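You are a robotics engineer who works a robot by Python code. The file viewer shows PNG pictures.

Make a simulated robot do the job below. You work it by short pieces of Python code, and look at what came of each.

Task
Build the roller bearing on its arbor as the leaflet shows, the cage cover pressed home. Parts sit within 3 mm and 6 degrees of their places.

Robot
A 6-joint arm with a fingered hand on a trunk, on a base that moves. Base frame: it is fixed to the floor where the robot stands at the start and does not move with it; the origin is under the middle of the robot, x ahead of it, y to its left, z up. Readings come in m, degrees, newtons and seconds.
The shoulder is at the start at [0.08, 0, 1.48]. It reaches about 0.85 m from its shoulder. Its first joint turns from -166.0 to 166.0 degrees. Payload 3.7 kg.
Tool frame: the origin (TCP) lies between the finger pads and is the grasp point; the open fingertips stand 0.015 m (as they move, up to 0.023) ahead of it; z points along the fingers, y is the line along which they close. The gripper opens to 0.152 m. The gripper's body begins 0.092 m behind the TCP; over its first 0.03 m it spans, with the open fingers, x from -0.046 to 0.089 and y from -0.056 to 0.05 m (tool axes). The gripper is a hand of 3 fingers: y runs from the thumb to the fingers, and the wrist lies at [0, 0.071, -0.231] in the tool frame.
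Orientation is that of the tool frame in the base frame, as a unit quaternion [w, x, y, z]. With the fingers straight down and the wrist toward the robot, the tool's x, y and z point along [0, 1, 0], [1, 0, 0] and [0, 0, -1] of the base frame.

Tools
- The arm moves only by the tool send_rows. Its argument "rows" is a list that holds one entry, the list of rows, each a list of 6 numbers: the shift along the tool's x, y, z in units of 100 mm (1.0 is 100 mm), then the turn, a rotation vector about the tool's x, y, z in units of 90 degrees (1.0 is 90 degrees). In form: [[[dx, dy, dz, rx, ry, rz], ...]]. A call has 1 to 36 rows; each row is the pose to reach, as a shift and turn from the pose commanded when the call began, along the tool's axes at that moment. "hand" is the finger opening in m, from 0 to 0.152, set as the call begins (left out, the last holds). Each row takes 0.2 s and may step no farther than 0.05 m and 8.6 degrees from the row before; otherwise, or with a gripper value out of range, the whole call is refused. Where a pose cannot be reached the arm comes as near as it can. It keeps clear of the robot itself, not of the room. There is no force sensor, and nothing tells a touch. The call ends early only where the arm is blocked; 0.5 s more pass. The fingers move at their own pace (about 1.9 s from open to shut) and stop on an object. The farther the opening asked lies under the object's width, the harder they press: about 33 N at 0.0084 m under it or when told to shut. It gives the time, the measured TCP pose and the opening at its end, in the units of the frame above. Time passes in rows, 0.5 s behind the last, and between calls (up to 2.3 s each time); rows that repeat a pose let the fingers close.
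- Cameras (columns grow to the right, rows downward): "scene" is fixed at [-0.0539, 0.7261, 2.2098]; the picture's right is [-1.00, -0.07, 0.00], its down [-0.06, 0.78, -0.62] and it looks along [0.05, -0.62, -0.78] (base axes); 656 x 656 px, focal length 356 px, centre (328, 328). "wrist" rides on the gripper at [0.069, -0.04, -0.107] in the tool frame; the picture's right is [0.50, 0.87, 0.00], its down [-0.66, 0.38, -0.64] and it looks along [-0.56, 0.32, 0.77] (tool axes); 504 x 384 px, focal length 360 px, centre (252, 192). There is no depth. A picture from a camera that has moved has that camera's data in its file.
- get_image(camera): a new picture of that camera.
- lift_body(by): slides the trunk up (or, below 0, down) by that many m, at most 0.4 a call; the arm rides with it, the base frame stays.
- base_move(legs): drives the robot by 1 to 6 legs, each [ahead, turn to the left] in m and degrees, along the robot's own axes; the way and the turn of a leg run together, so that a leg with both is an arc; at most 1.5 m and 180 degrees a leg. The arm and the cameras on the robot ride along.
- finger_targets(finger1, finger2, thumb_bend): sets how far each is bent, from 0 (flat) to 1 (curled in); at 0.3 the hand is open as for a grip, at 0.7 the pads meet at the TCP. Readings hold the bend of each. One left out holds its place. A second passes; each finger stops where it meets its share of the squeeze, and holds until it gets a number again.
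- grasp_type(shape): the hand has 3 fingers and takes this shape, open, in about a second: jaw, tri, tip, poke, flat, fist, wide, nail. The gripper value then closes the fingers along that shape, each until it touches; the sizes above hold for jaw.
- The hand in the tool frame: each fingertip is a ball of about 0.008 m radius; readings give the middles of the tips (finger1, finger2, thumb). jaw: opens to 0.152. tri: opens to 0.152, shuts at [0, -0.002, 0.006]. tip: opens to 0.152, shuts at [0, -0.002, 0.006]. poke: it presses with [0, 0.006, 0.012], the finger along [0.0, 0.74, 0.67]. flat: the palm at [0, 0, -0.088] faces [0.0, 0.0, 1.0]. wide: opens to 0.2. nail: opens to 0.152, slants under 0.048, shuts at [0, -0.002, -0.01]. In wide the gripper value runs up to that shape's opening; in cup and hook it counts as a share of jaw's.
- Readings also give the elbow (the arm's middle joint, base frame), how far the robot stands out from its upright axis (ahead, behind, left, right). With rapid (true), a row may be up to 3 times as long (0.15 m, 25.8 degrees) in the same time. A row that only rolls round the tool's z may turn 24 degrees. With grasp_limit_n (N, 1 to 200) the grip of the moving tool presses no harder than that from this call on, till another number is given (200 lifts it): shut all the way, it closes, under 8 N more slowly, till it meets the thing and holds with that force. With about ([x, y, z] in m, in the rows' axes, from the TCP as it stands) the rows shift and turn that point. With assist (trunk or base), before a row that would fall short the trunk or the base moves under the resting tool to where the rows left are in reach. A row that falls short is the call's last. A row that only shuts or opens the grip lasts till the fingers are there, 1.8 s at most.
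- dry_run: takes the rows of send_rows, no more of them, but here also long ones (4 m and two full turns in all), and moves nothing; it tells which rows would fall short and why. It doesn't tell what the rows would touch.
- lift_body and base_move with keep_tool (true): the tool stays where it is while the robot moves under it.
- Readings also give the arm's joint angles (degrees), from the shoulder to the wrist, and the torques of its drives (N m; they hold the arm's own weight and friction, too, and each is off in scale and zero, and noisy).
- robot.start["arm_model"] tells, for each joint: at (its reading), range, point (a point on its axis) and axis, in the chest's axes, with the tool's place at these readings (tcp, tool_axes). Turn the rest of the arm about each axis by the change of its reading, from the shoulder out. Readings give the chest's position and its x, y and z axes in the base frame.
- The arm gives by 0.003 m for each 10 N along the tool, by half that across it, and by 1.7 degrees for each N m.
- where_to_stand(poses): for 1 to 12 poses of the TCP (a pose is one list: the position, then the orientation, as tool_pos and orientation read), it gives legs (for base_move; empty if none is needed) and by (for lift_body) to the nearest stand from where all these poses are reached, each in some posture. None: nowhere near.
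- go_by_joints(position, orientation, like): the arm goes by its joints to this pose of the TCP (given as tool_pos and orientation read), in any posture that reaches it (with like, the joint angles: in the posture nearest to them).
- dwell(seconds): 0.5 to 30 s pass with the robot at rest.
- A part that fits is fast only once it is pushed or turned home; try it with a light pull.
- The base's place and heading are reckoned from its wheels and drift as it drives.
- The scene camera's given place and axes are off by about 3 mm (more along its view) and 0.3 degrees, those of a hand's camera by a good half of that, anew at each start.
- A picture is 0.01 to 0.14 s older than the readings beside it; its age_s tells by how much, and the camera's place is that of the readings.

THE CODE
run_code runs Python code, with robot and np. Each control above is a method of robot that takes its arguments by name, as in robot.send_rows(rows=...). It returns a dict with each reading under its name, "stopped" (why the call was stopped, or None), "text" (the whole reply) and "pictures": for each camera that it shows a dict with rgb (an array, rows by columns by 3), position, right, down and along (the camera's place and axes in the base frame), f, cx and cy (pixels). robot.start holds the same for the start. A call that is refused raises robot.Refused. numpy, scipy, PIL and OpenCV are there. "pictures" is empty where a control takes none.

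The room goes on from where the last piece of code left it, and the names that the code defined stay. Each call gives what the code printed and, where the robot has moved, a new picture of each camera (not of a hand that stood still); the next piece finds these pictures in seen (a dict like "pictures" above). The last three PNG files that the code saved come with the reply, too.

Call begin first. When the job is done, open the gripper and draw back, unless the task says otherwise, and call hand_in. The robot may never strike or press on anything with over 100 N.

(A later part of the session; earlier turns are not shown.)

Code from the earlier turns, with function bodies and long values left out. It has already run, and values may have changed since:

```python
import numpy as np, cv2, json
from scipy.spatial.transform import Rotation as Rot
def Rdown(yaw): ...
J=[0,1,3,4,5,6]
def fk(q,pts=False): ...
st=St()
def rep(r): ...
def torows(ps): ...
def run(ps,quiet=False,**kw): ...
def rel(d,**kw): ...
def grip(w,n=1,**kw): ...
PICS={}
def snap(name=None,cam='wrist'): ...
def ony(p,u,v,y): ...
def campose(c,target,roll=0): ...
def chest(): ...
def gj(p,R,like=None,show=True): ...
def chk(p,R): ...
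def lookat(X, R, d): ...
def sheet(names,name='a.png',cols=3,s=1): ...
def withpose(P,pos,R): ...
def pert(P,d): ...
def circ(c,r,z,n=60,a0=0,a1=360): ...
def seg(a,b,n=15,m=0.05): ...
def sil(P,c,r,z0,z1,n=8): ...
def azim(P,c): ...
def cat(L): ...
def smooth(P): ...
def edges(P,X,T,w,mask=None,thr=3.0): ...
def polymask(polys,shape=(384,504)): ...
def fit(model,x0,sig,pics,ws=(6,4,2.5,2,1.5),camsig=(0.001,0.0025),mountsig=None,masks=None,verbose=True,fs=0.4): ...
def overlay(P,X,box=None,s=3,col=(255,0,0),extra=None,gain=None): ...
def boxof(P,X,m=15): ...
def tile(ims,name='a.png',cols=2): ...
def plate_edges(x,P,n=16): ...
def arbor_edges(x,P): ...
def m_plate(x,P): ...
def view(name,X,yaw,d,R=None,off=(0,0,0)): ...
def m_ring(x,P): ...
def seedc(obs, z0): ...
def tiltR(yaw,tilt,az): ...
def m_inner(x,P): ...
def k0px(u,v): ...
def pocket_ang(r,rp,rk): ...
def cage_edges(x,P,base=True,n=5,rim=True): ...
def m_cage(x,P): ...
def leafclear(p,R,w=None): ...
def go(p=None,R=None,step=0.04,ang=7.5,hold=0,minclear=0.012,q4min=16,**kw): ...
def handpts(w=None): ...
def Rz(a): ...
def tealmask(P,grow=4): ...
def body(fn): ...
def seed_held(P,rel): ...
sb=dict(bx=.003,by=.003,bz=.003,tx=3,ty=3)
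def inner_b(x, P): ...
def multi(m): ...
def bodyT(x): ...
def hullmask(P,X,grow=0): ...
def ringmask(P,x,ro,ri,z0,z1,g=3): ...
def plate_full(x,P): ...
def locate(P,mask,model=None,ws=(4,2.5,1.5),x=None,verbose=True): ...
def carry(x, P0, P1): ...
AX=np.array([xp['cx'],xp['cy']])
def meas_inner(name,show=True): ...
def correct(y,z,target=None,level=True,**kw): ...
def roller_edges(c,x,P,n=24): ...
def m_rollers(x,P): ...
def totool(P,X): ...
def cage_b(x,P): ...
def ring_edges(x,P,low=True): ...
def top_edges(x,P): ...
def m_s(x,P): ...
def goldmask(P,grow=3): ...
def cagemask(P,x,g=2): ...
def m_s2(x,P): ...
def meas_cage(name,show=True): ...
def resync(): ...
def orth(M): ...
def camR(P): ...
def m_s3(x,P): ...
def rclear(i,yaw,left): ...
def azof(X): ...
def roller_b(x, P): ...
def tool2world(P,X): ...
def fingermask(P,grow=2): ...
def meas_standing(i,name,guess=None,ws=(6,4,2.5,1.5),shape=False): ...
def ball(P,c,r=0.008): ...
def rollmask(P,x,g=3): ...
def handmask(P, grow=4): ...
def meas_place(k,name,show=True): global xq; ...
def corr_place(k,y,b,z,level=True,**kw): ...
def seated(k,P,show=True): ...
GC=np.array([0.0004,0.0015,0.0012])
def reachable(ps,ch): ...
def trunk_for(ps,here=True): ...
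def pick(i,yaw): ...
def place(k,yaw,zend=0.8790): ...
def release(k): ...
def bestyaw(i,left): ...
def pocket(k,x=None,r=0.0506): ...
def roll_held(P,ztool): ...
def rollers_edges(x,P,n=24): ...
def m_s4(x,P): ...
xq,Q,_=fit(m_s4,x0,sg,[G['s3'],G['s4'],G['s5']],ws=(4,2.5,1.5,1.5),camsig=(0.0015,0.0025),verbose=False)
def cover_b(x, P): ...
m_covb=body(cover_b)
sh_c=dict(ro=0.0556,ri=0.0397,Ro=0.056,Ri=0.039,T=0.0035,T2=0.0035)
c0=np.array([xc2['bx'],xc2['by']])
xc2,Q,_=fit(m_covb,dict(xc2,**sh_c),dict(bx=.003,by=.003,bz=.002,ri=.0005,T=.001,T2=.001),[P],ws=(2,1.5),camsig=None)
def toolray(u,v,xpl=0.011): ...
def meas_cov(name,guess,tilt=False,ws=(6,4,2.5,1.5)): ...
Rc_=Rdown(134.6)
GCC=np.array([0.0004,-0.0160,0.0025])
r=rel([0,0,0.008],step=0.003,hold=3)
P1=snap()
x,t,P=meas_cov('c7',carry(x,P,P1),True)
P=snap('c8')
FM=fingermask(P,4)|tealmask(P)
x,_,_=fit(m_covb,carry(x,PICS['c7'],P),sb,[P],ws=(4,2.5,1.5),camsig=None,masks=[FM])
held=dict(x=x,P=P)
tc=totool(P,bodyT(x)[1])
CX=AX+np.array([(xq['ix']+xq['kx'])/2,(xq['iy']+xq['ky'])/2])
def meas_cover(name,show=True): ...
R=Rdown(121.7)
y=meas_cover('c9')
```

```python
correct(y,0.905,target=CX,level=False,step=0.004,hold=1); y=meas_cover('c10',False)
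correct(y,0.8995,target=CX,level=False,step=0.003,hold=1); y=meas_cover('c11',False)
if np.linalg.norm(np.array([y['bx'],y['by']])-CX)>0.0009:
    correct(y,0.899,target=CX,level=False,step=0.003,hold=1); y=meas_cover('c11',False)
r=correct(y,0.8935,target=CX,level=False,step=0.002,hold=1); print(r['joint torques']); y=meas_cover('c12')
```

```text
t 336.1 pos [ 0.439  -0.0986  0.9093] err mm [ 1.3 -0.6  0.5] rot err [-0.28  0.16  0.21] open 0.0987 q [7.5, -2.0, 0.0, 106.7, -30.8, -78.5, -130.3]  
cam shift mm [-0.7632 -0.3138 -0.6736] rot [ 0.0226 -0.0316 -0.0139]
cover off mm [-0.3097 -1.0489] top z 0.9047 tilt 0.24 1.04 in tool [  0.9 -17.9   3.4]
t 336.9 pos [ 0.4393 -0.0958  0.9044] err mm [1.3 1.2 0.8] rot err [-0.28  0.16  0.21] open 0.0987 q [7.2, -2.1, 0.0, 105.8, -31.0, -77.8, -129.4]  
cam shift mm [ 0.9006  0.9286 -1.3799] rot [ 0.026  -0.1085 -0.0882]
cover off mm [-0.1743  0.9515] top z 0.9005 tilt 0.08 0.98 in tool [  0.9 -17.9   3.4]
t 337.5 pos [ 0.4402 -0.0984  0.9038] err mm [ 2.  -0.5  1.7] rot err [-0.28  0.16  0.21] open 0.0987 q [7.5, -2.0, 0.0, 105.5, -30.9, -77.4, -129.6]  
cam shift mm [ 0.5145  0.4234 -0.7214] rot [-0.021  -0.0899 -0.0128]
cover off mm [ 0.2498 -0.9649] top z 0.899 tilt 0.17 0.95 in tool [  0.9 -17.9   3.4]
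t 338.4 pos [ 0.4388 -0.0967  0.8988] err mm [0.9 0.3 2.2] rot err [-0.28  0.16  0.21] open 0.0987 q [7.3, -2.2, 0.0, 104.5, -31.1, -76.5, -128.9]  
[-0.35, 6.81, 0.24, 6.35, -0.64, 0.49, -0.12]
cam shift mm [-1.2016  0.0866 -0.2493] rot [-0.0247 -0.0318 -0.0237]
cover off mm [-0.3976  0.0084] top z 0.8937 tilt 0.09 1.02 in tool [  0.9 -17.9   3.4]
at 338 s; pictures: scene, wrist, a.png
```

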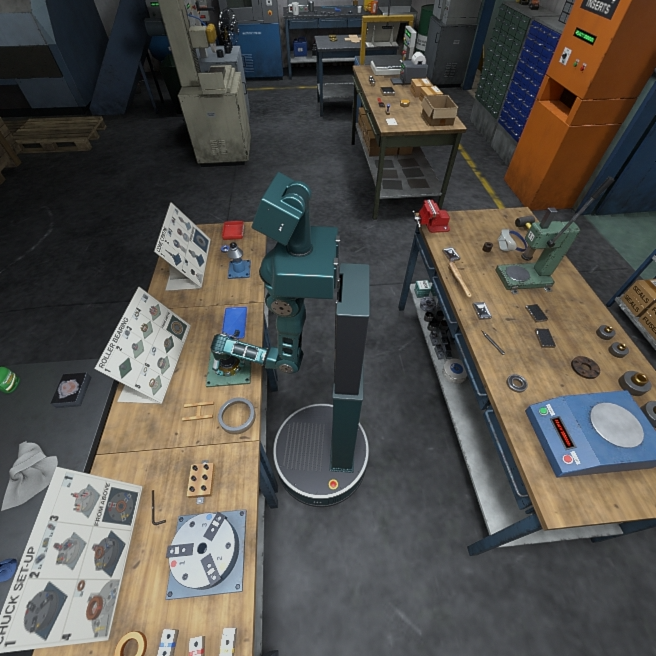

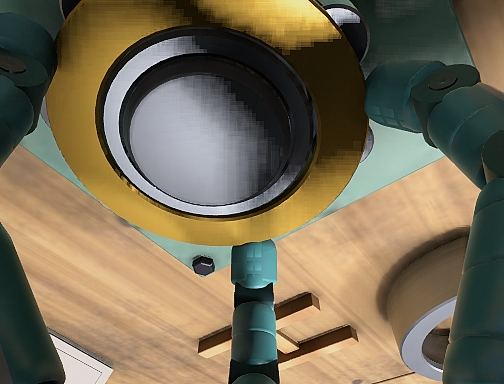

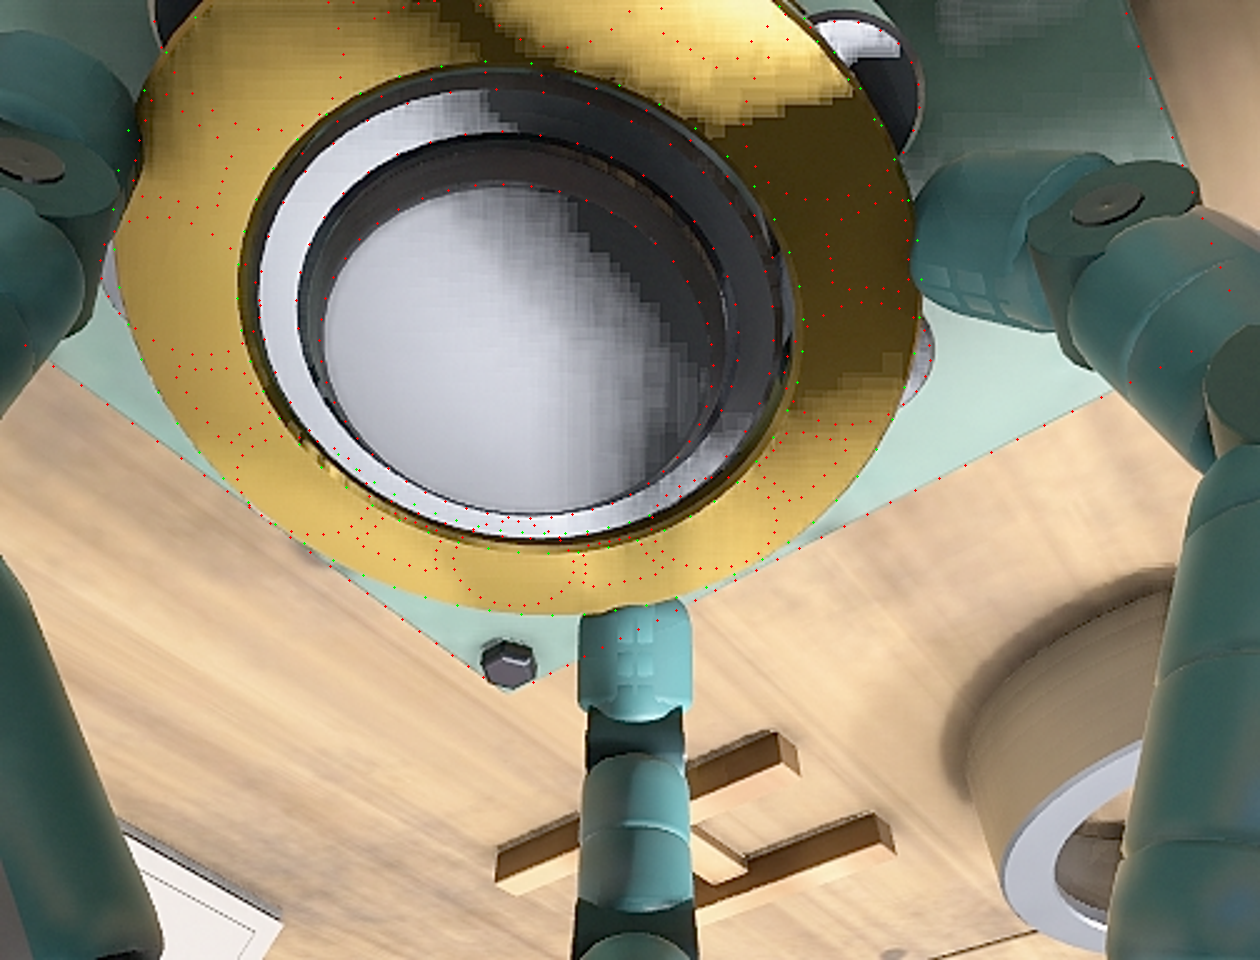

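```python
M=Rot.from_rotvec(np.radians([0,-0.6,0])).as_matrix(); t=bodyT(y)[1]
r=go(t+[0.0002,0,-0.0018]+M@(st.p-t),M@st.R,hold=1); print(r['joint torques']); y=meas_cover('c13',False)
r=rel([0,0,-0.0018],hold=1); print(r['joint torques']); y=meas_cover('c14',False)
r=rel([0,0,-0.0015],hold=1); print(r['joint torques']); y=meas_cover('c15')
```

```text
t 339.0 pos [ 0.4387 -0.0977  0.8954] err mm [ 0.6 -0.7  0.8] rot err [-0.21  0.07  0.21] open 0.0987 q [7.5, -2.8, 0.0, 104.6, -31.0, -75.4, -128.4]  
[-0.26, 5.91, -0.44, 6.34, -0.64, 0.43, -0.04]
cam shift mm [ 0.0283  0.7262 -0.3348] rot [-0.0852 -0.0208  0.0311]
cover off mm [-0.5828  0.0664] top z 0.8916 tilt -0.02 0.29 in tool [  0.8 -17.9   3.4]
t 339.5 pos [ 0.4387 -0.0976  0.8951] err mm [ 0.6 -0.6  2.3] rot err [-0.4  -0.11  0.2 ] open 0.0987 q [7.4, -2.8, 0.0, 104.4, -31.2, -75.2, -128.2]  
[-0.7, 5.86, -0.28, 4.98, -0.51, 0.31, -0.08]
cam shift mm [ 0.1293  0.6271 -0.3289] rot [-0.064  -0.0281  0.0423]
cover off mm [-0.5916  0.0606] top z 0.8917 tilt -0.17 0.41 in tool [  0.8 -17.9   2.9]
t 340.0 pos [ 0.4396 -0.0981  0.895 ] err mm [ 1.5 -1.1  3.7] rot err [-0.36 -0.22 -0.02] open 0.0987 q [7.4, -2.8, 0.0, 104.3, -31.3, -75.0, -128.1]  
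[-0.13, 5.34, -0.34, 4.12, -0.12, 0.13, -0.05]
cam shift mm [ 1.1099 -0.4876 -1.3668] rot [-0.073  -0.1093  0.0173]
cover off mm [-0.5388 -0.2881] top z 0.8917 tilt -0.13 0.36 in tool [  0.9 -17.9   2.6]
at 340 s; pictures: scene, wrist, a.png
```

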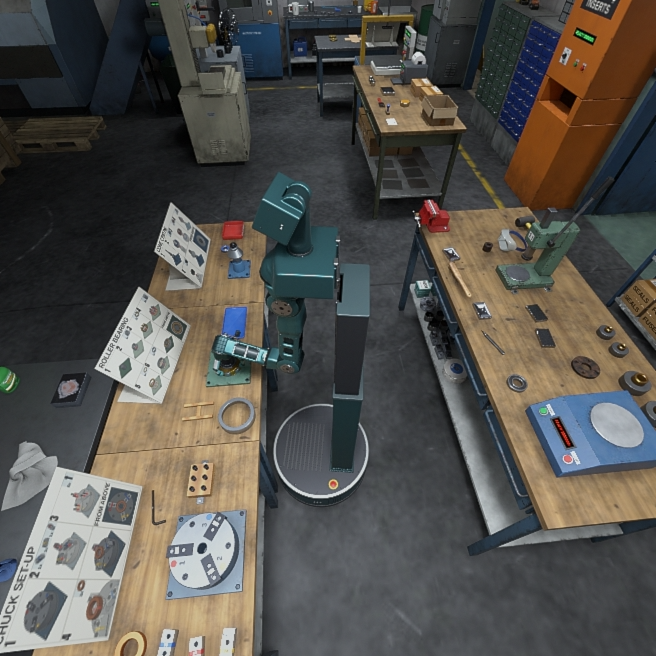

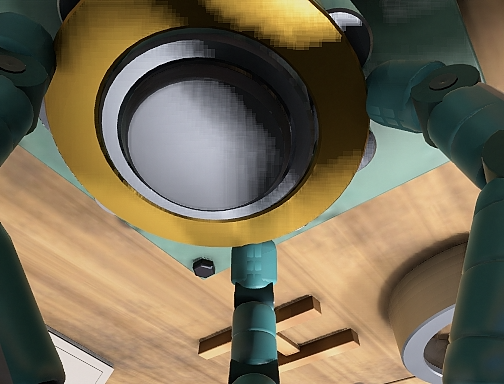

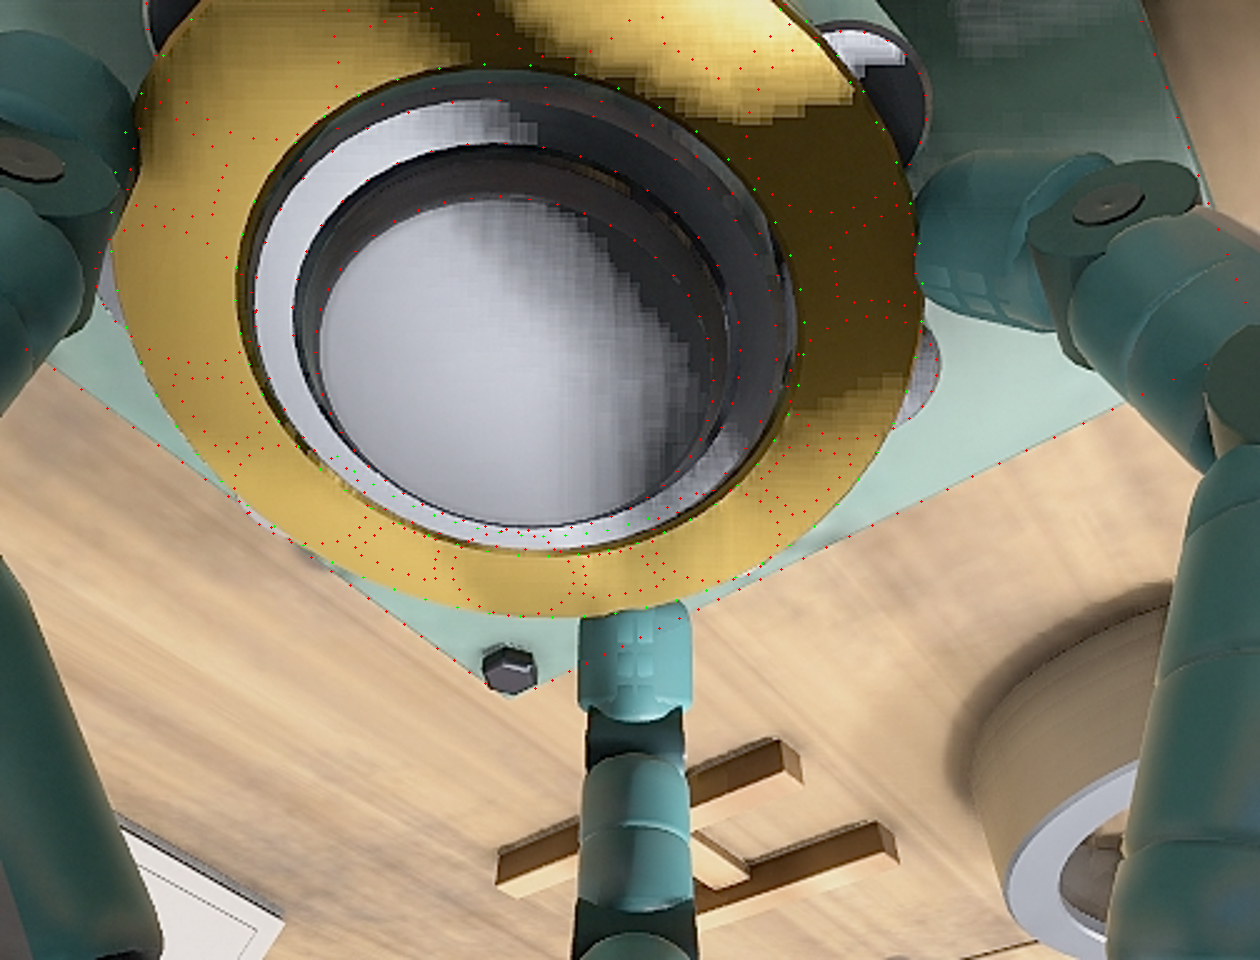

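```python
rel([0,0,0.002],quiet=True)
r=robot.finger_targets(finger1=0.40,finger2=0.40,thumb_bend=0.27); st.last=r
r=robot.dwell(seconds=0.6); st.last=r
rel([0,0,0.04],step=0.012,quiet=True)
def m_s5(x,P):
    c=AX+[x['vx'],x['vy']]; az=azim(P,c); Rb=Rot.from_rotvec(np.radians([x['vtx'],x['vty'],0])).as_matrix()
    X,T=cat([circ((0,0),sh_c['ro'],0,70),circ((0,0),sh_c['ri'],0,30,az-110,az+110)]); X=X@Rb.T+np.r_[c,x['vz']]
    L=[]
    for k in range(8):
        a=x[f'a{k}']; ar=np.radians(a); cc=AX+x[f'q{k}']*np.array([np.cos(ar),np.sin(ar)])
        L.append(circ(cc,x['rrt'],x[f'h{k}'],8,a-45,a+45))
    return cat(plate_edges(x,P,30)+top_edges(x,P)+ring_edges(x,P,False)+[(X,T@Rb.T)]+L)
def survey(tag,show=True):
    global xq
    resync(); Ps=[]
    for n,(yaw,d) in enumerate(((140,0.205),(110,0.205),(80,0.215))):
        R=Rdown(yaw); go(lookat([*AX,0.885],R,d),R,hold=5 if n==0 else 2,hand=0.152,quiet=True); Ps.append(snap(f'{tag}{n}'))
    sg=dict(vx=.001,vy=.001,vz=.002,vtx=1,vty=1,ix=.0005,iy=.0005)
    for k in range(8): sg.update({f'a{k}':1,f'q{k}':.001})
    xq,Q,_=fit(m_s5,xq,sg,Ps,ws=(4,2.5,1.5,1.5),camsig=(0.0015,0.0025),verbose=False)
    print({k:round(float(xq[k]),5) for k in('vx','vy','vz','vtx','vty','ix','iy')}); print([round(xq[f'q{k}']*1e3,1) for k in range(8)],[round(xq[f'a{k}']-45*k,1) for k in range(8)])
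    if show: tile([overlay(P,m_s5(xq,P)[0],(110,60,400,310),s=3,gain=0.7) for P in (Q[0],Q[2])],'a.png')
    return Q
xq.update(vx=-0.0008,vy=-0.0006,vz=0.8917,vtx=0,vty=0)
Qpre=survey('t'); xpre=dict(xq)
```

```text
{'vx': -0.00074, 'vy': -0.00071, 'vz': 0.8914, 'vtx': 0.08971, 'vty': 0.03049, 'ix': -0.00014, 'iy': -0.00063}
[np.float64(51.2), np.float64(50.5), np.float64(50.0), np.float64(51.2), np.float64(52.2), np.float64(51.6), np.float64(51.2), np.float64(50.4)] [np.float64(9.1), np.float64(9.9), np.float64(9.7), np.float64(10.1), np.float64(9.5), np.float64(9.1), np.float64(8.6), np.float64(8.9)]
at 348 s; pictures: scene, wrist, a.png
```

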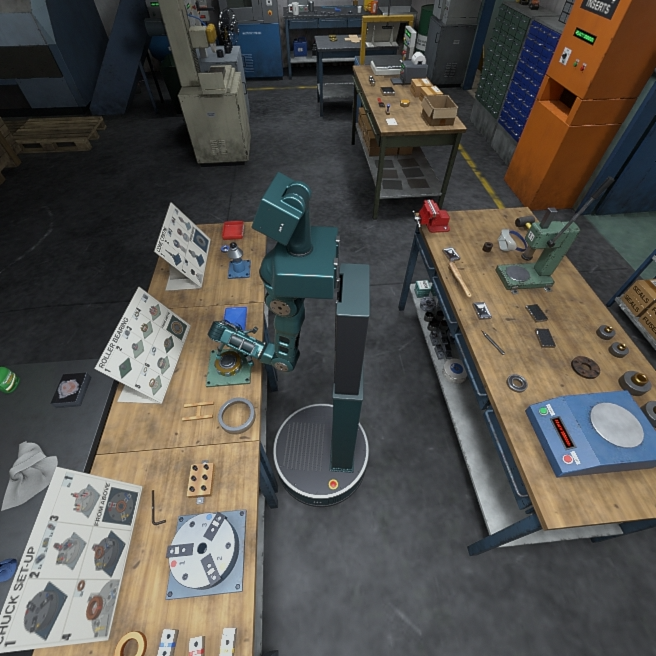

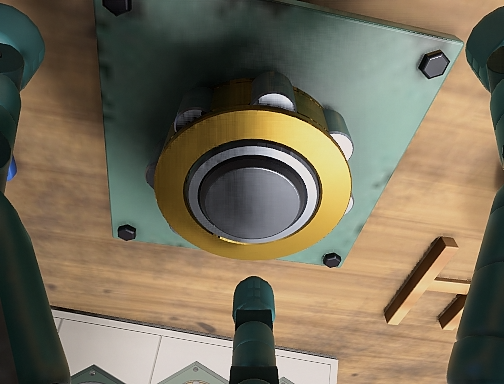

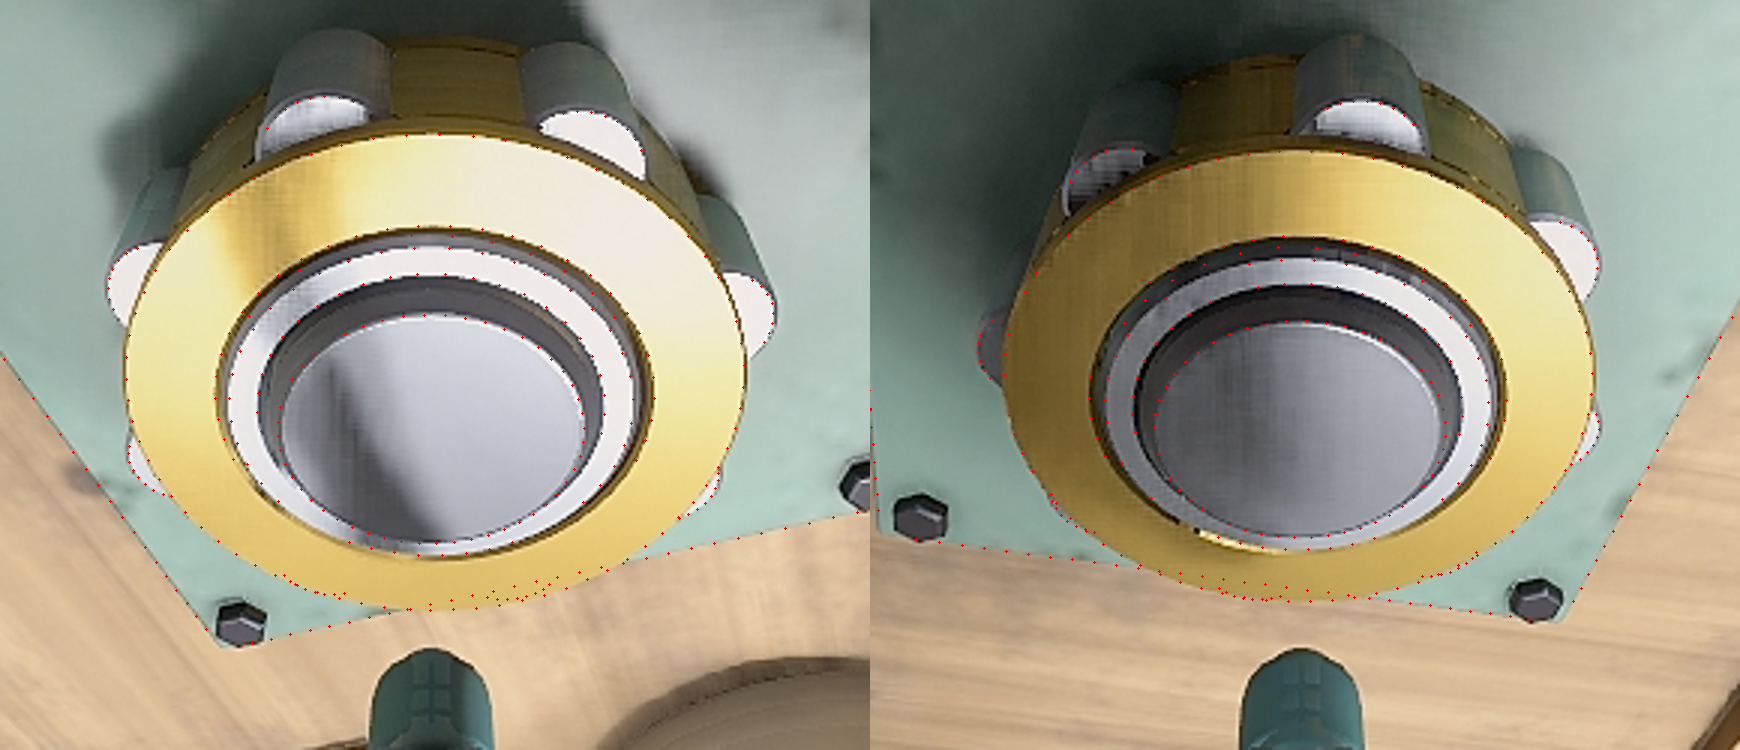

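```python
def jac(q):
    T0=fk(q); Jm=[]
    for j in J:
        qq=np.array(q,float); qq[j]+=0.01; T=fk(qq); Jm.append(np.r_[(T[:3,3]-T0[:3,3]),Rot.from_matrix(T[:3,:3]@T0[:3,:3].T).as_rotvec()]/np.radians(0.01))
    return np.array(Jm)
def force(r,r0):
    Jm=jac(r['joint angles'])[:,:3]; d=(np.array(r['joint torques'])-np.array(r0['joint torques']))[J]; w=1/np.array([.4,.7,.4,.2,.15,.08])
    return np.linalg.lstsq(Jm*w[:,None],d*w,rcond=None)[0]   # force that the tool exerts
resync(); R=Rdown(121.7); VX=AX+[xq['vx'],xq['vy']]
go(np.r_[VX,0.925]-R@np.r_[GC[:2],0],R,hand=0.082,grasp_limit_n=200,hold=4)
def meas_tool(name):
    P=snap(name); Q=locate(P,fingermask(P,3)&PM|PM2,m_s5,x=xq,verbose=False); t=totool(Q,np.r_[VX,xq['vz']]); print('cover top in tool',np.round(t*1e3,1)); return t,Q
PM=np.zeros((384,504),bool)
PM2=polymask([[(0,110),(60,85),(100,62),(140,75),(158,105),(110,175),(30,215),(70,384),(0,384)],[(504,110),(450,65),(380,60),(350,90),(360,130),(410,150),(465,195),(440,384),(504,384)],[(226,225),(282,225),(284,384),(224,384)]])
t,Q=meas_tool('u0')
r0=go(st.p+st.R@(t-np.r_[GC[:2],0.018]),step=0.005,hold=1); t,Q=meas_tool('u1'); print(r0['fingertips'],r0['joint torques'])
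tile([overlay(Q,m_s5(xq,Q)[0],s=2.5,gain=0.7)])
```

```text
t 349.8 pos [ 0.4501 -0.1137  0.9246] err mm [ 0.5  0.8 -0.4] rot err [-0.27 -0.31 -0.01] open 0.0817 q [10.2, 0.1, 0.0, 107.6, -29.3, -79.6, -133.9]  
cover top in tool [ 1.   1.1 32.2]
t 350.9 pos [ 0.4484 -0.1138  0.9108] err mm [-0.9  1.4 -0. ] rot err [-0.27 -0.31 -0.01] open 0.0818 q [10.3, -0.3, 0.0, 105.1, -29.6, -77.0, -132.4]  
cover top in tool [ 0.2  1.  18.4]
[[0.0421, 0.0237, 0.0065], [-0.0427, 0.0245, 0.0057], [-0.0001, -0.0481, 0.0068]] [-0.31, 6.19, -0.28, 5.42, -0.53, 0.47, -0.03]
at 351 s; pictures: scene, wrist, a.png
```

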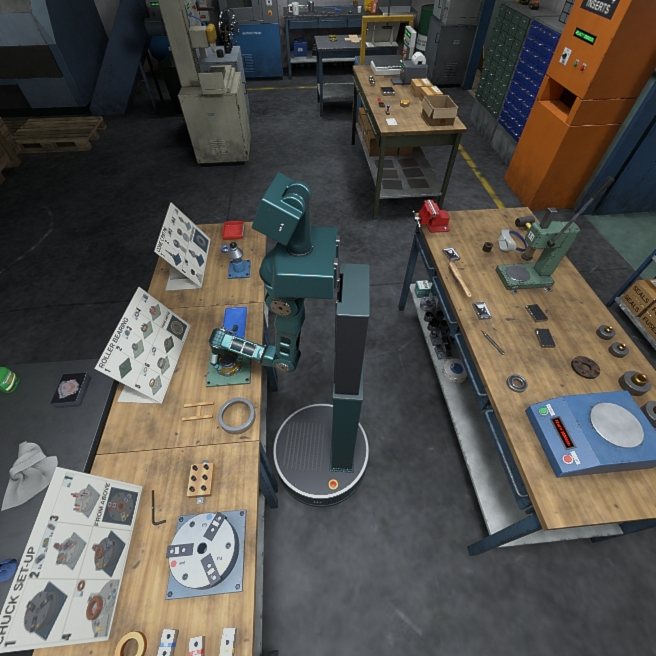

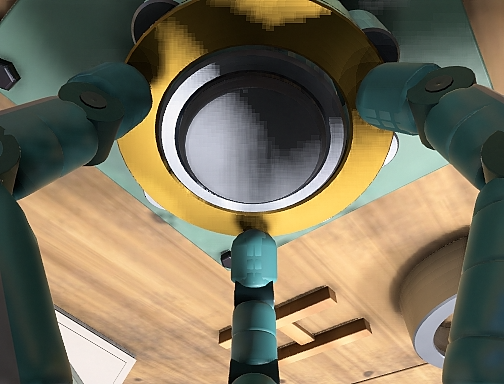

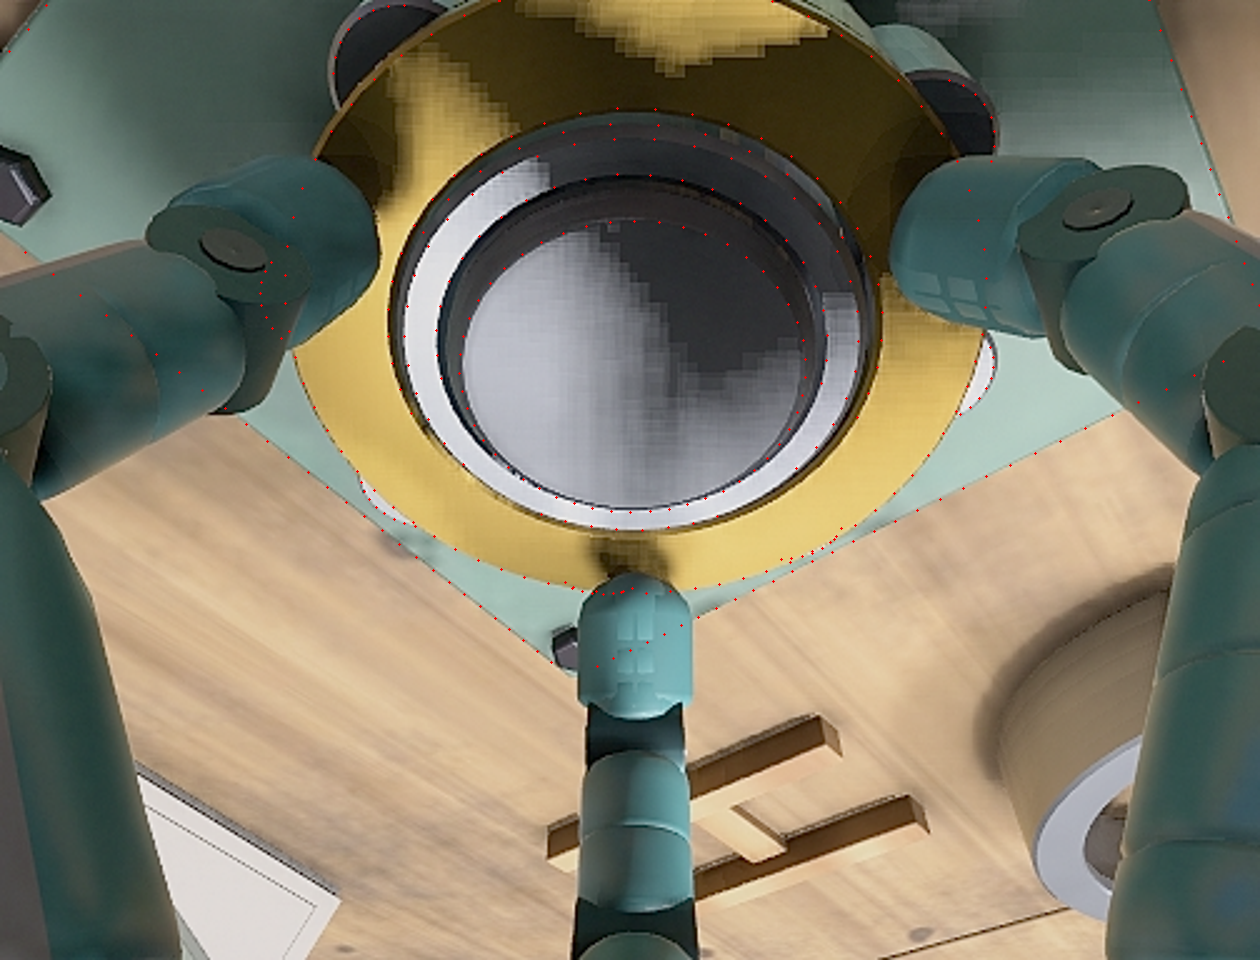

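```python
def raw(d,n=2):
    ps=[(st.p+np.array(d,float),st.R)]*n; r=robot.send_rows(rows=[torows(ps)]); st.p=ps[-1][0]; st.last=r; return r
z0=st.p[2]
for n in range(9):
    r=raw([0,0,-0.0025]); F=force(r,r0); give=r['tool_pos'][2]-st.p[2]
    print(f"cmd {1e3*(st.p[2]-z0):.1f} z {r['tool_pos'][2]:.4f} give {give*1e3:.1f} F",np.round(F,1),r['fingertips'],r['stopped'])
    if r['stopped'] or -F[2]>42 or give>0.0145: break
P=snap('u2'); print(r['text'])
```

```text
cmd -2.5 z 0.9071 give -1.2 F [-1.2  1.1  2.3] [[0.0421, 0.0237, 0.0065], [-0.0427, 0.0245, 0.0057], [-0.0001, -0.0481, 0.0068]] None
cmd -5.0 z 0.9056 give -0.2 F [-0.4  0.  -4.6] [[0.0421, 0.0237, 0.0065], [-0.0427, 0.0245, 0.0057], [-0.0001, -0.0481, 0.0068]] None
cmd -7.5 z 0.9053 give 2.0 F [ 0.8 -0.3 -9.5] [[0.0421, 0.0237, 0.0065], [-0.0427, 0.0245, 0.0057], [-0.0001, -0.0481, 0.0068]] None
cmd -10.0 z 0.9052 give 4.4 F [  2.2  -1.4 -15.2] [[0.0428, 0.0257, 0.0059], [-0.0427, 0.0245, 0.0057], [-0.0001, -0.0481, 0.0068]] None
cmd -12.5 z 0.9051 give 6.8 F [  2.4  -0.1 -17.8] [[0.0428, 0.0257, 0.0059], [-0.0427, 0.0245, 0.0057], [-0.0001, -0.0481, 0.0068]] None
cmd -15.0 z 0.9070 give 11.2 F [  5.   -2.6 -25.9] [[0.0428, 0.0257, 0.0059], [-0.0427, 0.0245, 0.0057], [-0.0001, -0.0481, 0.0068]] None
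cmd -17.5 z 0.9070 give 13.7 F [  4.4  -1.6 -30.8] [[0.0428, 0.0257, 0.0059], [-0.0427, 0.0245, 0.0057], [-0.0001, -0.0481, 0.0068]] None
cmd -20.0 z 0.9070 give 16.2 F [  5.5  -2.9 -34.9] [[0.0428, 0.0257, 0.0059], [-0.0427, 0.0245, 0.0057], [-0.0001, -0.0481, 0.0068]] None
time_s: 355.7
tool_pos: [0.4494, -0.115, 0.907]
orientation: [0.001, -0.276, 0.961, 0.005]
opening: 0.0815
shape: jaw
bend: [0.48, 0.49, 0.48]
fingertips: [[0.0428, 0.0257, 0.0059], [-0.0427, 0.0245, 0.0057], [-0.0001, -0.0481, 0.0068]]
joint angles: [10.9, 0.7, 0.0, 102.9, -28.6, -76.2, -132.9]
joint torques: [-0.07, -2.26, -0.06, -4.29, 0.76, 0.17, 0.28]
elbow: [0.157, -0.0091, 1.1089]
joints allow a turn about the tool's z of: [70.0, -30.0]
trunk travel left (down, up): [-0.812, 0.028]
robot x, y, heading: [0.0395, -0.001, -0.0]
stands out: [0.462, 0.268, 0.304, 0.304]
chest position: [0.0334, 0.0018, 1.4493]
chest axes: [[1.0, 0.0002, 0.0043], [-0.0002, 1.0, -0.0013], [-0.0043, 0.0013, 1.0]]
at 356 s; pictures: scene, wrist
```

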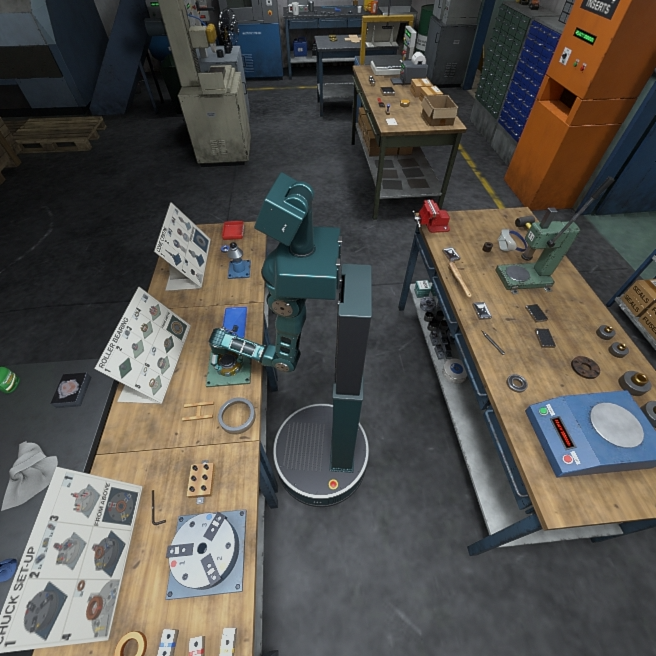

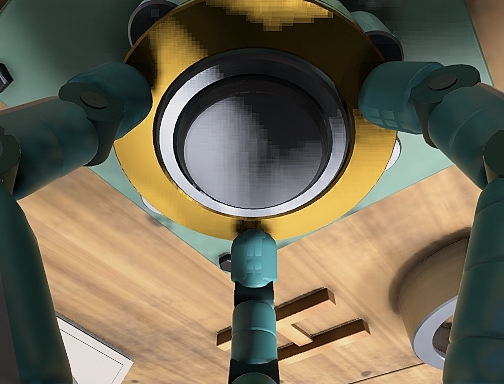

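```python
def cov_h(P):
    x,Q,_=fit(m_s5,xq,dict(vx=.001,vy=.001,vz=.002,vtx=.3,vty=.3),[P],ws=(4,2.5,1.5,1.5),masks=[PM2],camsig=(0.002,0.003),verbose=False)
    print({k:round(float(x[k]),5) for k in('vx','vy','vz','vtx','vty')})
cov_h(PICS['u1']); cov_h(PICS['u2'])
for n in range(2):
    r=raw([-0.0002,0.0001,-0.002],n=3); F=force(r,r0); give=r['tool_pos'][2]-st.p[2]
    print(f"cmd {1e3*(st.p[2]-z0):.1f} z {r['tool_pos'][2]:.4f} give {give*1e3:.1f} F",np.round(F,1),r['fingertips'],r['stopped'])
    if r['stopped'] or -F[2]>45: break
cov_h(snap('u3'))
while st.p[2]<z0+0.002: r=raw([0,0,0.005],n=1)
rep(r); cov_h(snap('u4'))
```

```text
{'vx': -0.00072, 'vy': -0.00069, 'vz': 0.89161, 'vtx': -0.05079, 'vty': 0.22225}
{'vx': -0.00072, 'vy': -0.0007, 'vz': 0.89156, 'vtx': -0.03577, 'vty': 0.1864}
cmd -22.0 z 0.9067 give 17.9 F [  6.5  -4.2 -41.4] [[0.0428, 0.0257, 0.0059], [-0.0427, 0.0245, 0.0057], [-0.0001, -0.0481, 0.0068]] None
cmd -24.0 z 0.9068 give 20.0 F [  7.8  -4.8 -48.4] [[0.0428, 0.0257, 0.0059], [-0.0427, 0.0245, 0.0057], [-0.0001, -0.0481, 0.0068]] None
{'vx': -0.0007, 'vy': -0.00069, 'vz': 0.89153, 'vtx': 0.01961, 'vty': 0.15494}
t 360.9 pos [ 0.4481 -0.1127  0.9171] err mm [-0.8  2.3  0.3] rot err [-0.08 -0.14  0.1 ] open 0.0821 q [10.3, -0.2, 0.0, 106.3, -29.2, -78.2, -133.3]  
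{'vx': -0.00071, 'vy': -0.00065, 'vz': 0.89156, 'vtx': 0.00453, 'vty': 0.13971}
at 361 s; pictures: scene, wrist
```

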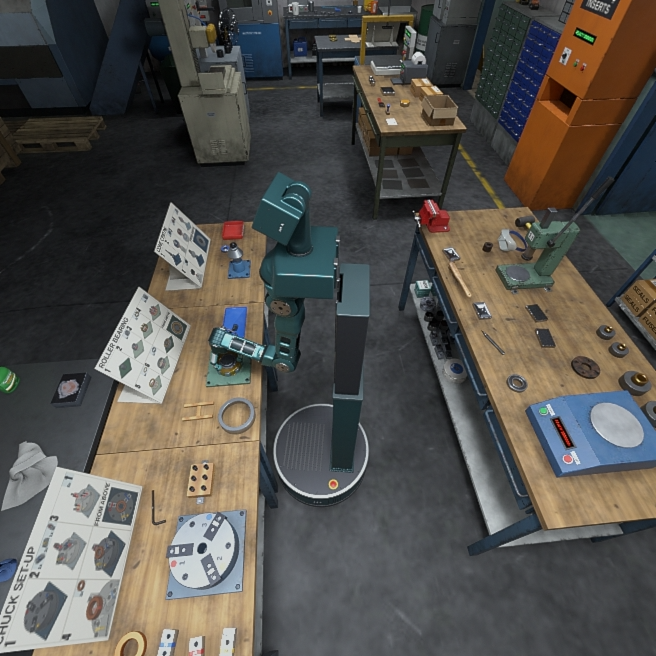

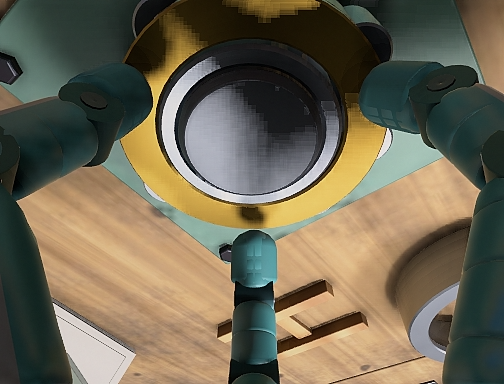

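```python
rel([0,0,0.008],grasp_limit_n=15,quiet=True)
r=robot.finger_targets(finger1=0.40,finger2=0.40,thumb_bend=0.27); st.last=r
r=robot.dwell(seconds=1.5); st.last=r; print(r['fingertips'])
GT=np.array([0.0006,-0.0170,0.0040])
def meas_tool(name):
    P=snap(name); Q=locate(P,FM,m_s5,x=xq,verbose=False); t=totool(Q,np.r_[VX,xq['vz']]); print('cover top in tool',np.round(t*1e3,1)); return t,Q
resync(); go(np.r_[VX,0.92]-st.R@np.r_[GT[:2],0],hold=1,quiet=True)
t,Q=meas_tool('v0'); go(st.p+st.R@(t-GT)+[0,0,0.012],step=0.008,quiet=True); r0=rel([0,0,-0.012],step=0.004,hold=1)
t,Q=meas_tool('v1')
if np.linalg.norm(t-GT)>0.0012: r0=go(st.p+0.8*st.R@(t-GT),hold=1); t,Q=meas_tool('v1')
r=robot.finger_targets(finger1=0.50,finger2=0.50,thumb_bend=0.365); st.last=r
r=robot.dwell(seconds=1.0); st.last=r; print(r['fingertips'],force(r,r0))
def cov_h2(P):
    def mm(x,P): return m_s5({**x,**{f'h{k}':x['hh'] for k in range(8)}},P)
    best=None
    for dz in (0,0.002,0.004):
        x,Q,_=fit(mm,dict(xq,vz=xq['vz']+dz,hh=0.8856+dz/2),dict(vx=.001,vy=.001,vz=.002,vtx=.5,vty=.5,hh=.003),[P],ws=(5,3,2,1.5),masks=[FM],camsig=(0.002,0.003),verbose=False)
        print({k:round(float(x[k]),5) for k in('vx','vy','vz','vtx','vty','hh')})
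    return overlay(Q[0],mm(x,Q[0])[0],s=1.8,gain=0.7)
a=cov_h2(snap('v2'))
for n in range(3):
    r=raw([0,0,0.002]); print(r['tool_pos'],st.p,np.round(force(r,r0),1),r['fingertips'])
b=cov_h2(snap('v3')); tile([a,b])
```

```text
[[0.0558, 0.033, 0.0071], [-0.0571, 0.0322, 0.0068], [0.0002, -0.0849, 0.006]]
cover top in tool [  0.5 -16.4  29. ]
t 366.7 pos [ 0.4407 -0.1     0.8941] err mm [ 0.9 -1.9 -0.9] rot err [-0.08 -0.14  0.1 ] open 0.1196 q [7.9, -2.1, 0.0, 103.8, -30.8, -75.6, -128.9]  
cover top in tool [  0.9 -16.1   2.5]
t 367.1 pos [ 0.4388 -0.0995  0.8958] err mm [-0.4 -1.9 -0.4] rot err [-0.08 -0.14  0.1 ] open 0.1196 q [7.9, -2.3, 0.0, 104.1, -30.7, -75.7, -129.0]  
cover top in tool [ -0.  -16.5   3.4]
[[0.0441, 0.0241, 0.008], [-0.0446, 0.0263, 0.0077], [0.0001, -0.0794, 0.0062]] [-0.5377 -0.2098 -0.3838]
{'vx': -0.0008, 'vy': -0.00081, 'vz': 0.89173, 'vtx': -0.0144, 'vty': 0.28304, 'hh': 0.88557}
{'vx': -0.0008, 'vy': -0.00081, 'vz': 0.89177, 'vtx': -0.03428, 'vty': 0.30817, 'hh': 0.88559}
{'vx': -0.0008, 'vy': -0.00083, 'vz': 0.89185, 'vtx': -0.08456, 'vty': 0.3545, 'hh': 0.88561}
[0.4394, -0.1001, 0.8976] [ 0.4392 -0.0976  0.8982] [-2.1  0.1  2.3] [[0.0441, 0.0241, 0.008], [-0.0446, 0.0263, 0.0077], [0.0001, -0.0794, 0.0062]]
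[0.4392, -0.0987, 0.8978] [ 0.4392 -0.0976  0.9002] [-1.5 -0.2  5.2] [[0.0441, 0.0241, 0.008], [-0.0446, 0.0263, 0.0077], [0.0001, -0.0802, 0.0072]]
[0.4396, -0.0987, 0.9049] [ 0.4392 -0.0976  0.9022] [ 0.4 -1.2 -4.4] [[0.0397, 0.023, 0.0063], [-0.0393, 0.0229, 0.0057], [0.0002, -0.0761, 0.0068]]
{'vx': -0.00081, 'vy': -0.0008, 'vz': 0.8917, 'vtx': -0.09747, 'vty': 0.21198, 'hh': 0.88533}
{'vx': -0.00073, 'vy': -0.00068, 'vz': 0.89186, 'vtx': -0.32866, 'vty': 0.43237, 'hh': 0.88534}
{'vx': -0.00073, 'vy': -0.00067, 'vz': 0.8919, 'vtx': -0.3676, 'vty': 0.46841, 'hh': 0.88537}
at 371 s; pictures: scene, wrist, a.png
```

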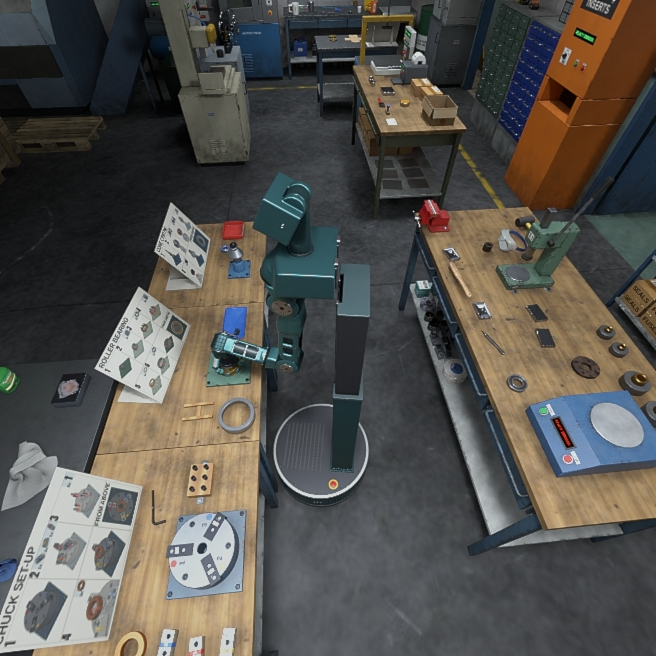

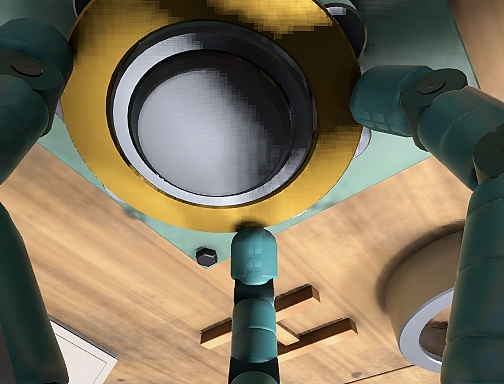

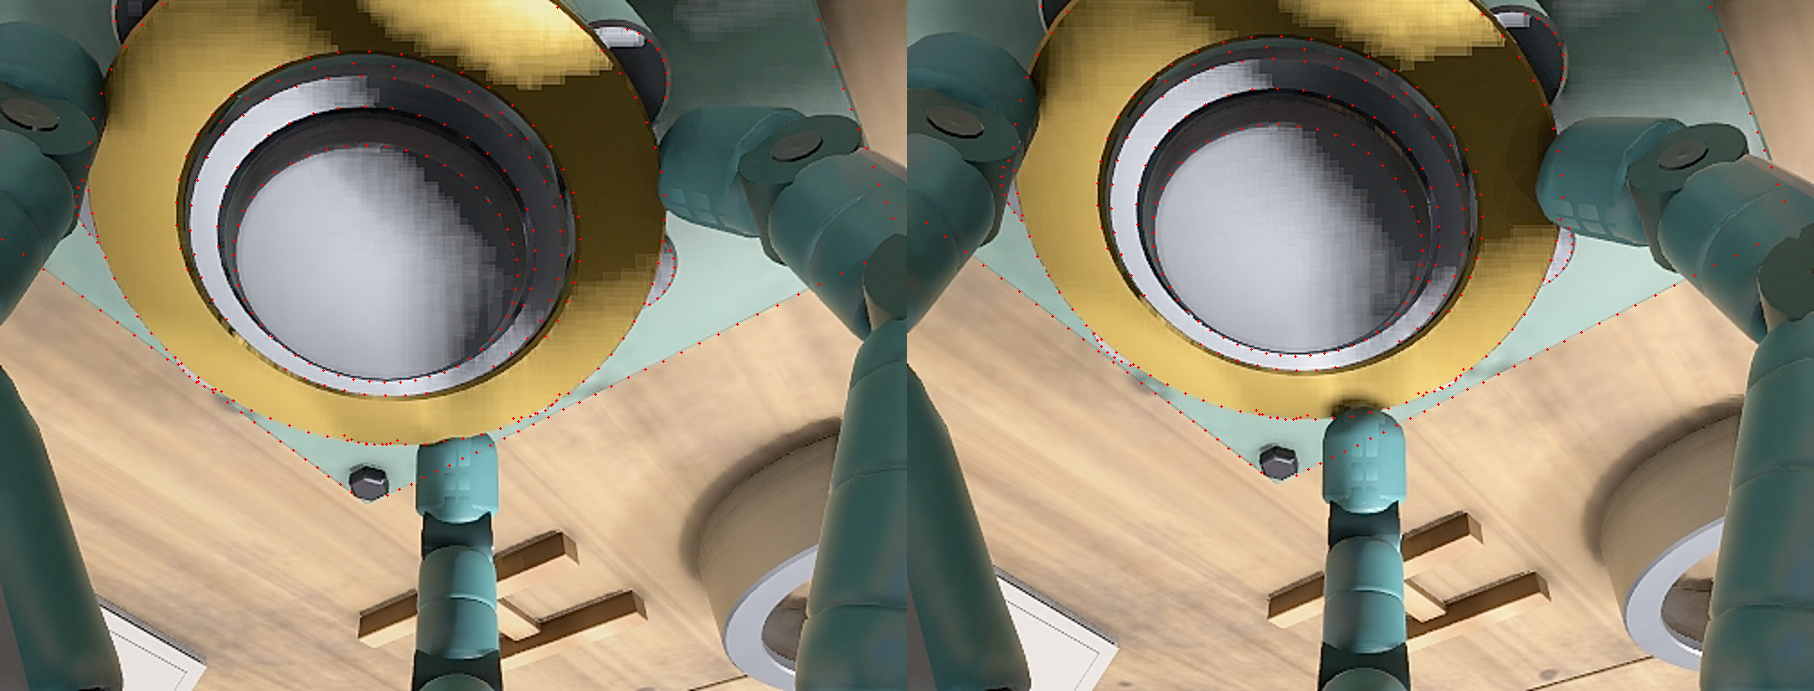

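```python
r=robot.finger_targets(finger1=0.40,finger2=0.40,thumb_bend=0.27); st.last=r
r=robot.dwell(seconds=1.0); st.last=r
GT=np.array([0.0006,-0.0170,0.0078])
t,Q=meas_tool('w0'); r0=go(st.p+st.R@(t-GT),step=0.003,hold=1); t,Q=meas_tool('w1')
if abs(t[2]-GT[2])>0.0009: r0=go(st.p+0.8*st.R@(t-GT),hold=1); t,Q=meas_tool('w1')
r=robot.finger_targets(finger1=0.50,finger2=0.50,thumb_bend=0.365); st.last=r
r=robot.dwell(seconds=1.0); st.last=r; print(r['fingertips'],np.round(force(r,r0),1))
def phase(P):
    def mm(x,P): return m_s5({**x,**{f'a{k}':xq[f'a{k}']+x['da'] for k in range(8)}},P)
    out=[]
    for d0 in (0,-2,-4):
        x,Q,_=fit(mm,dict(xq,da=d0),dict(vx=.001,vy=.001,vz=.002,da=3),[P],ws=(6,4,2,1.5),masks=[FM],camsig=(0.002,0.003),verbose=False); out.append(round(x['da'],2))
    print('roller phase change',out,'cover top in tool',np.round(totool(Q[0],np.r_[VX,x['vz']])*1e3,1))
    return overlay(Q[0],m_s5(xq,Q[0])[0],s=1.8,gain=0.7)
a=phase(snap('w2'))
def twist(a,n=4):
    c=st.p+st.R@np.r_[t[:2],0]; ps=[(c+Rz(a*(i+1)/n)@(st.p-c),Rz(a*(i+1)/n)@st.R) for i in range(n)]
    return run(ps+[ps[-1]])
r=twist(-4.5); print(r['fingertips'],np.round(force(r,r0),1),r['joint torques'],r0['joint torques'])
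b=phase(snap('w3')); tile([a,b])
```

```text
cover top in tool [  0.2 -17.3   9.2]
t 374.0 pos [ 0.4403 -0.0993  0.9006] err mm [ 0.6 -1.7 -0.2] rot err [-0.08 -0.14  0.1 ] open 0.1193 q [7.7, -2.1, 0.0, 105.0, -30.7, -76.7, -129.4]  
cover top in tool [  1.1 -16.8   8. ]
[[0.0402, 0.0226, 0.0063], [-0.0392, 0.0235, 0.0061], [-0.0003, -0.076, 0.0075]] [ 2.4 -3.1 -9.5]
roller phase change [np.float64(0.15), np.float64(0.14), np.float64(-3.85)] cover top in tool [  1.2 -17.7  11.9]
t 377.6 pos [ 0.4404 -0.0979  0.9034] err mm [-0.5 -0.9  2.6] rot err [ 0.28 -0.17  0.46] open 0.0959 q [7.2, -1.3, 0.0, 104.6, -32.2, -79.5, -125.6]  
[[0.0418, 0.024, 0.0058], [-0.0416, 0.0236, 0.007], [0.0004, -0.0777, 0.0064]] [ 1.2 -1.6 -5.6] [-0.46, 5.83, -0.44, 3.97, -0.57, 0.3, -0.11] [-0.91, 6.28, -0.35, 5.56, -0.54, 0.3, -0.17]
roller phase change [np.float64(-0.26), np.float64(-0.29), np.float64(-0.38)] cover top in tool [  0.5 -17.1  10.3]
at 378 s; pictures: scene, wrist, a.png
```

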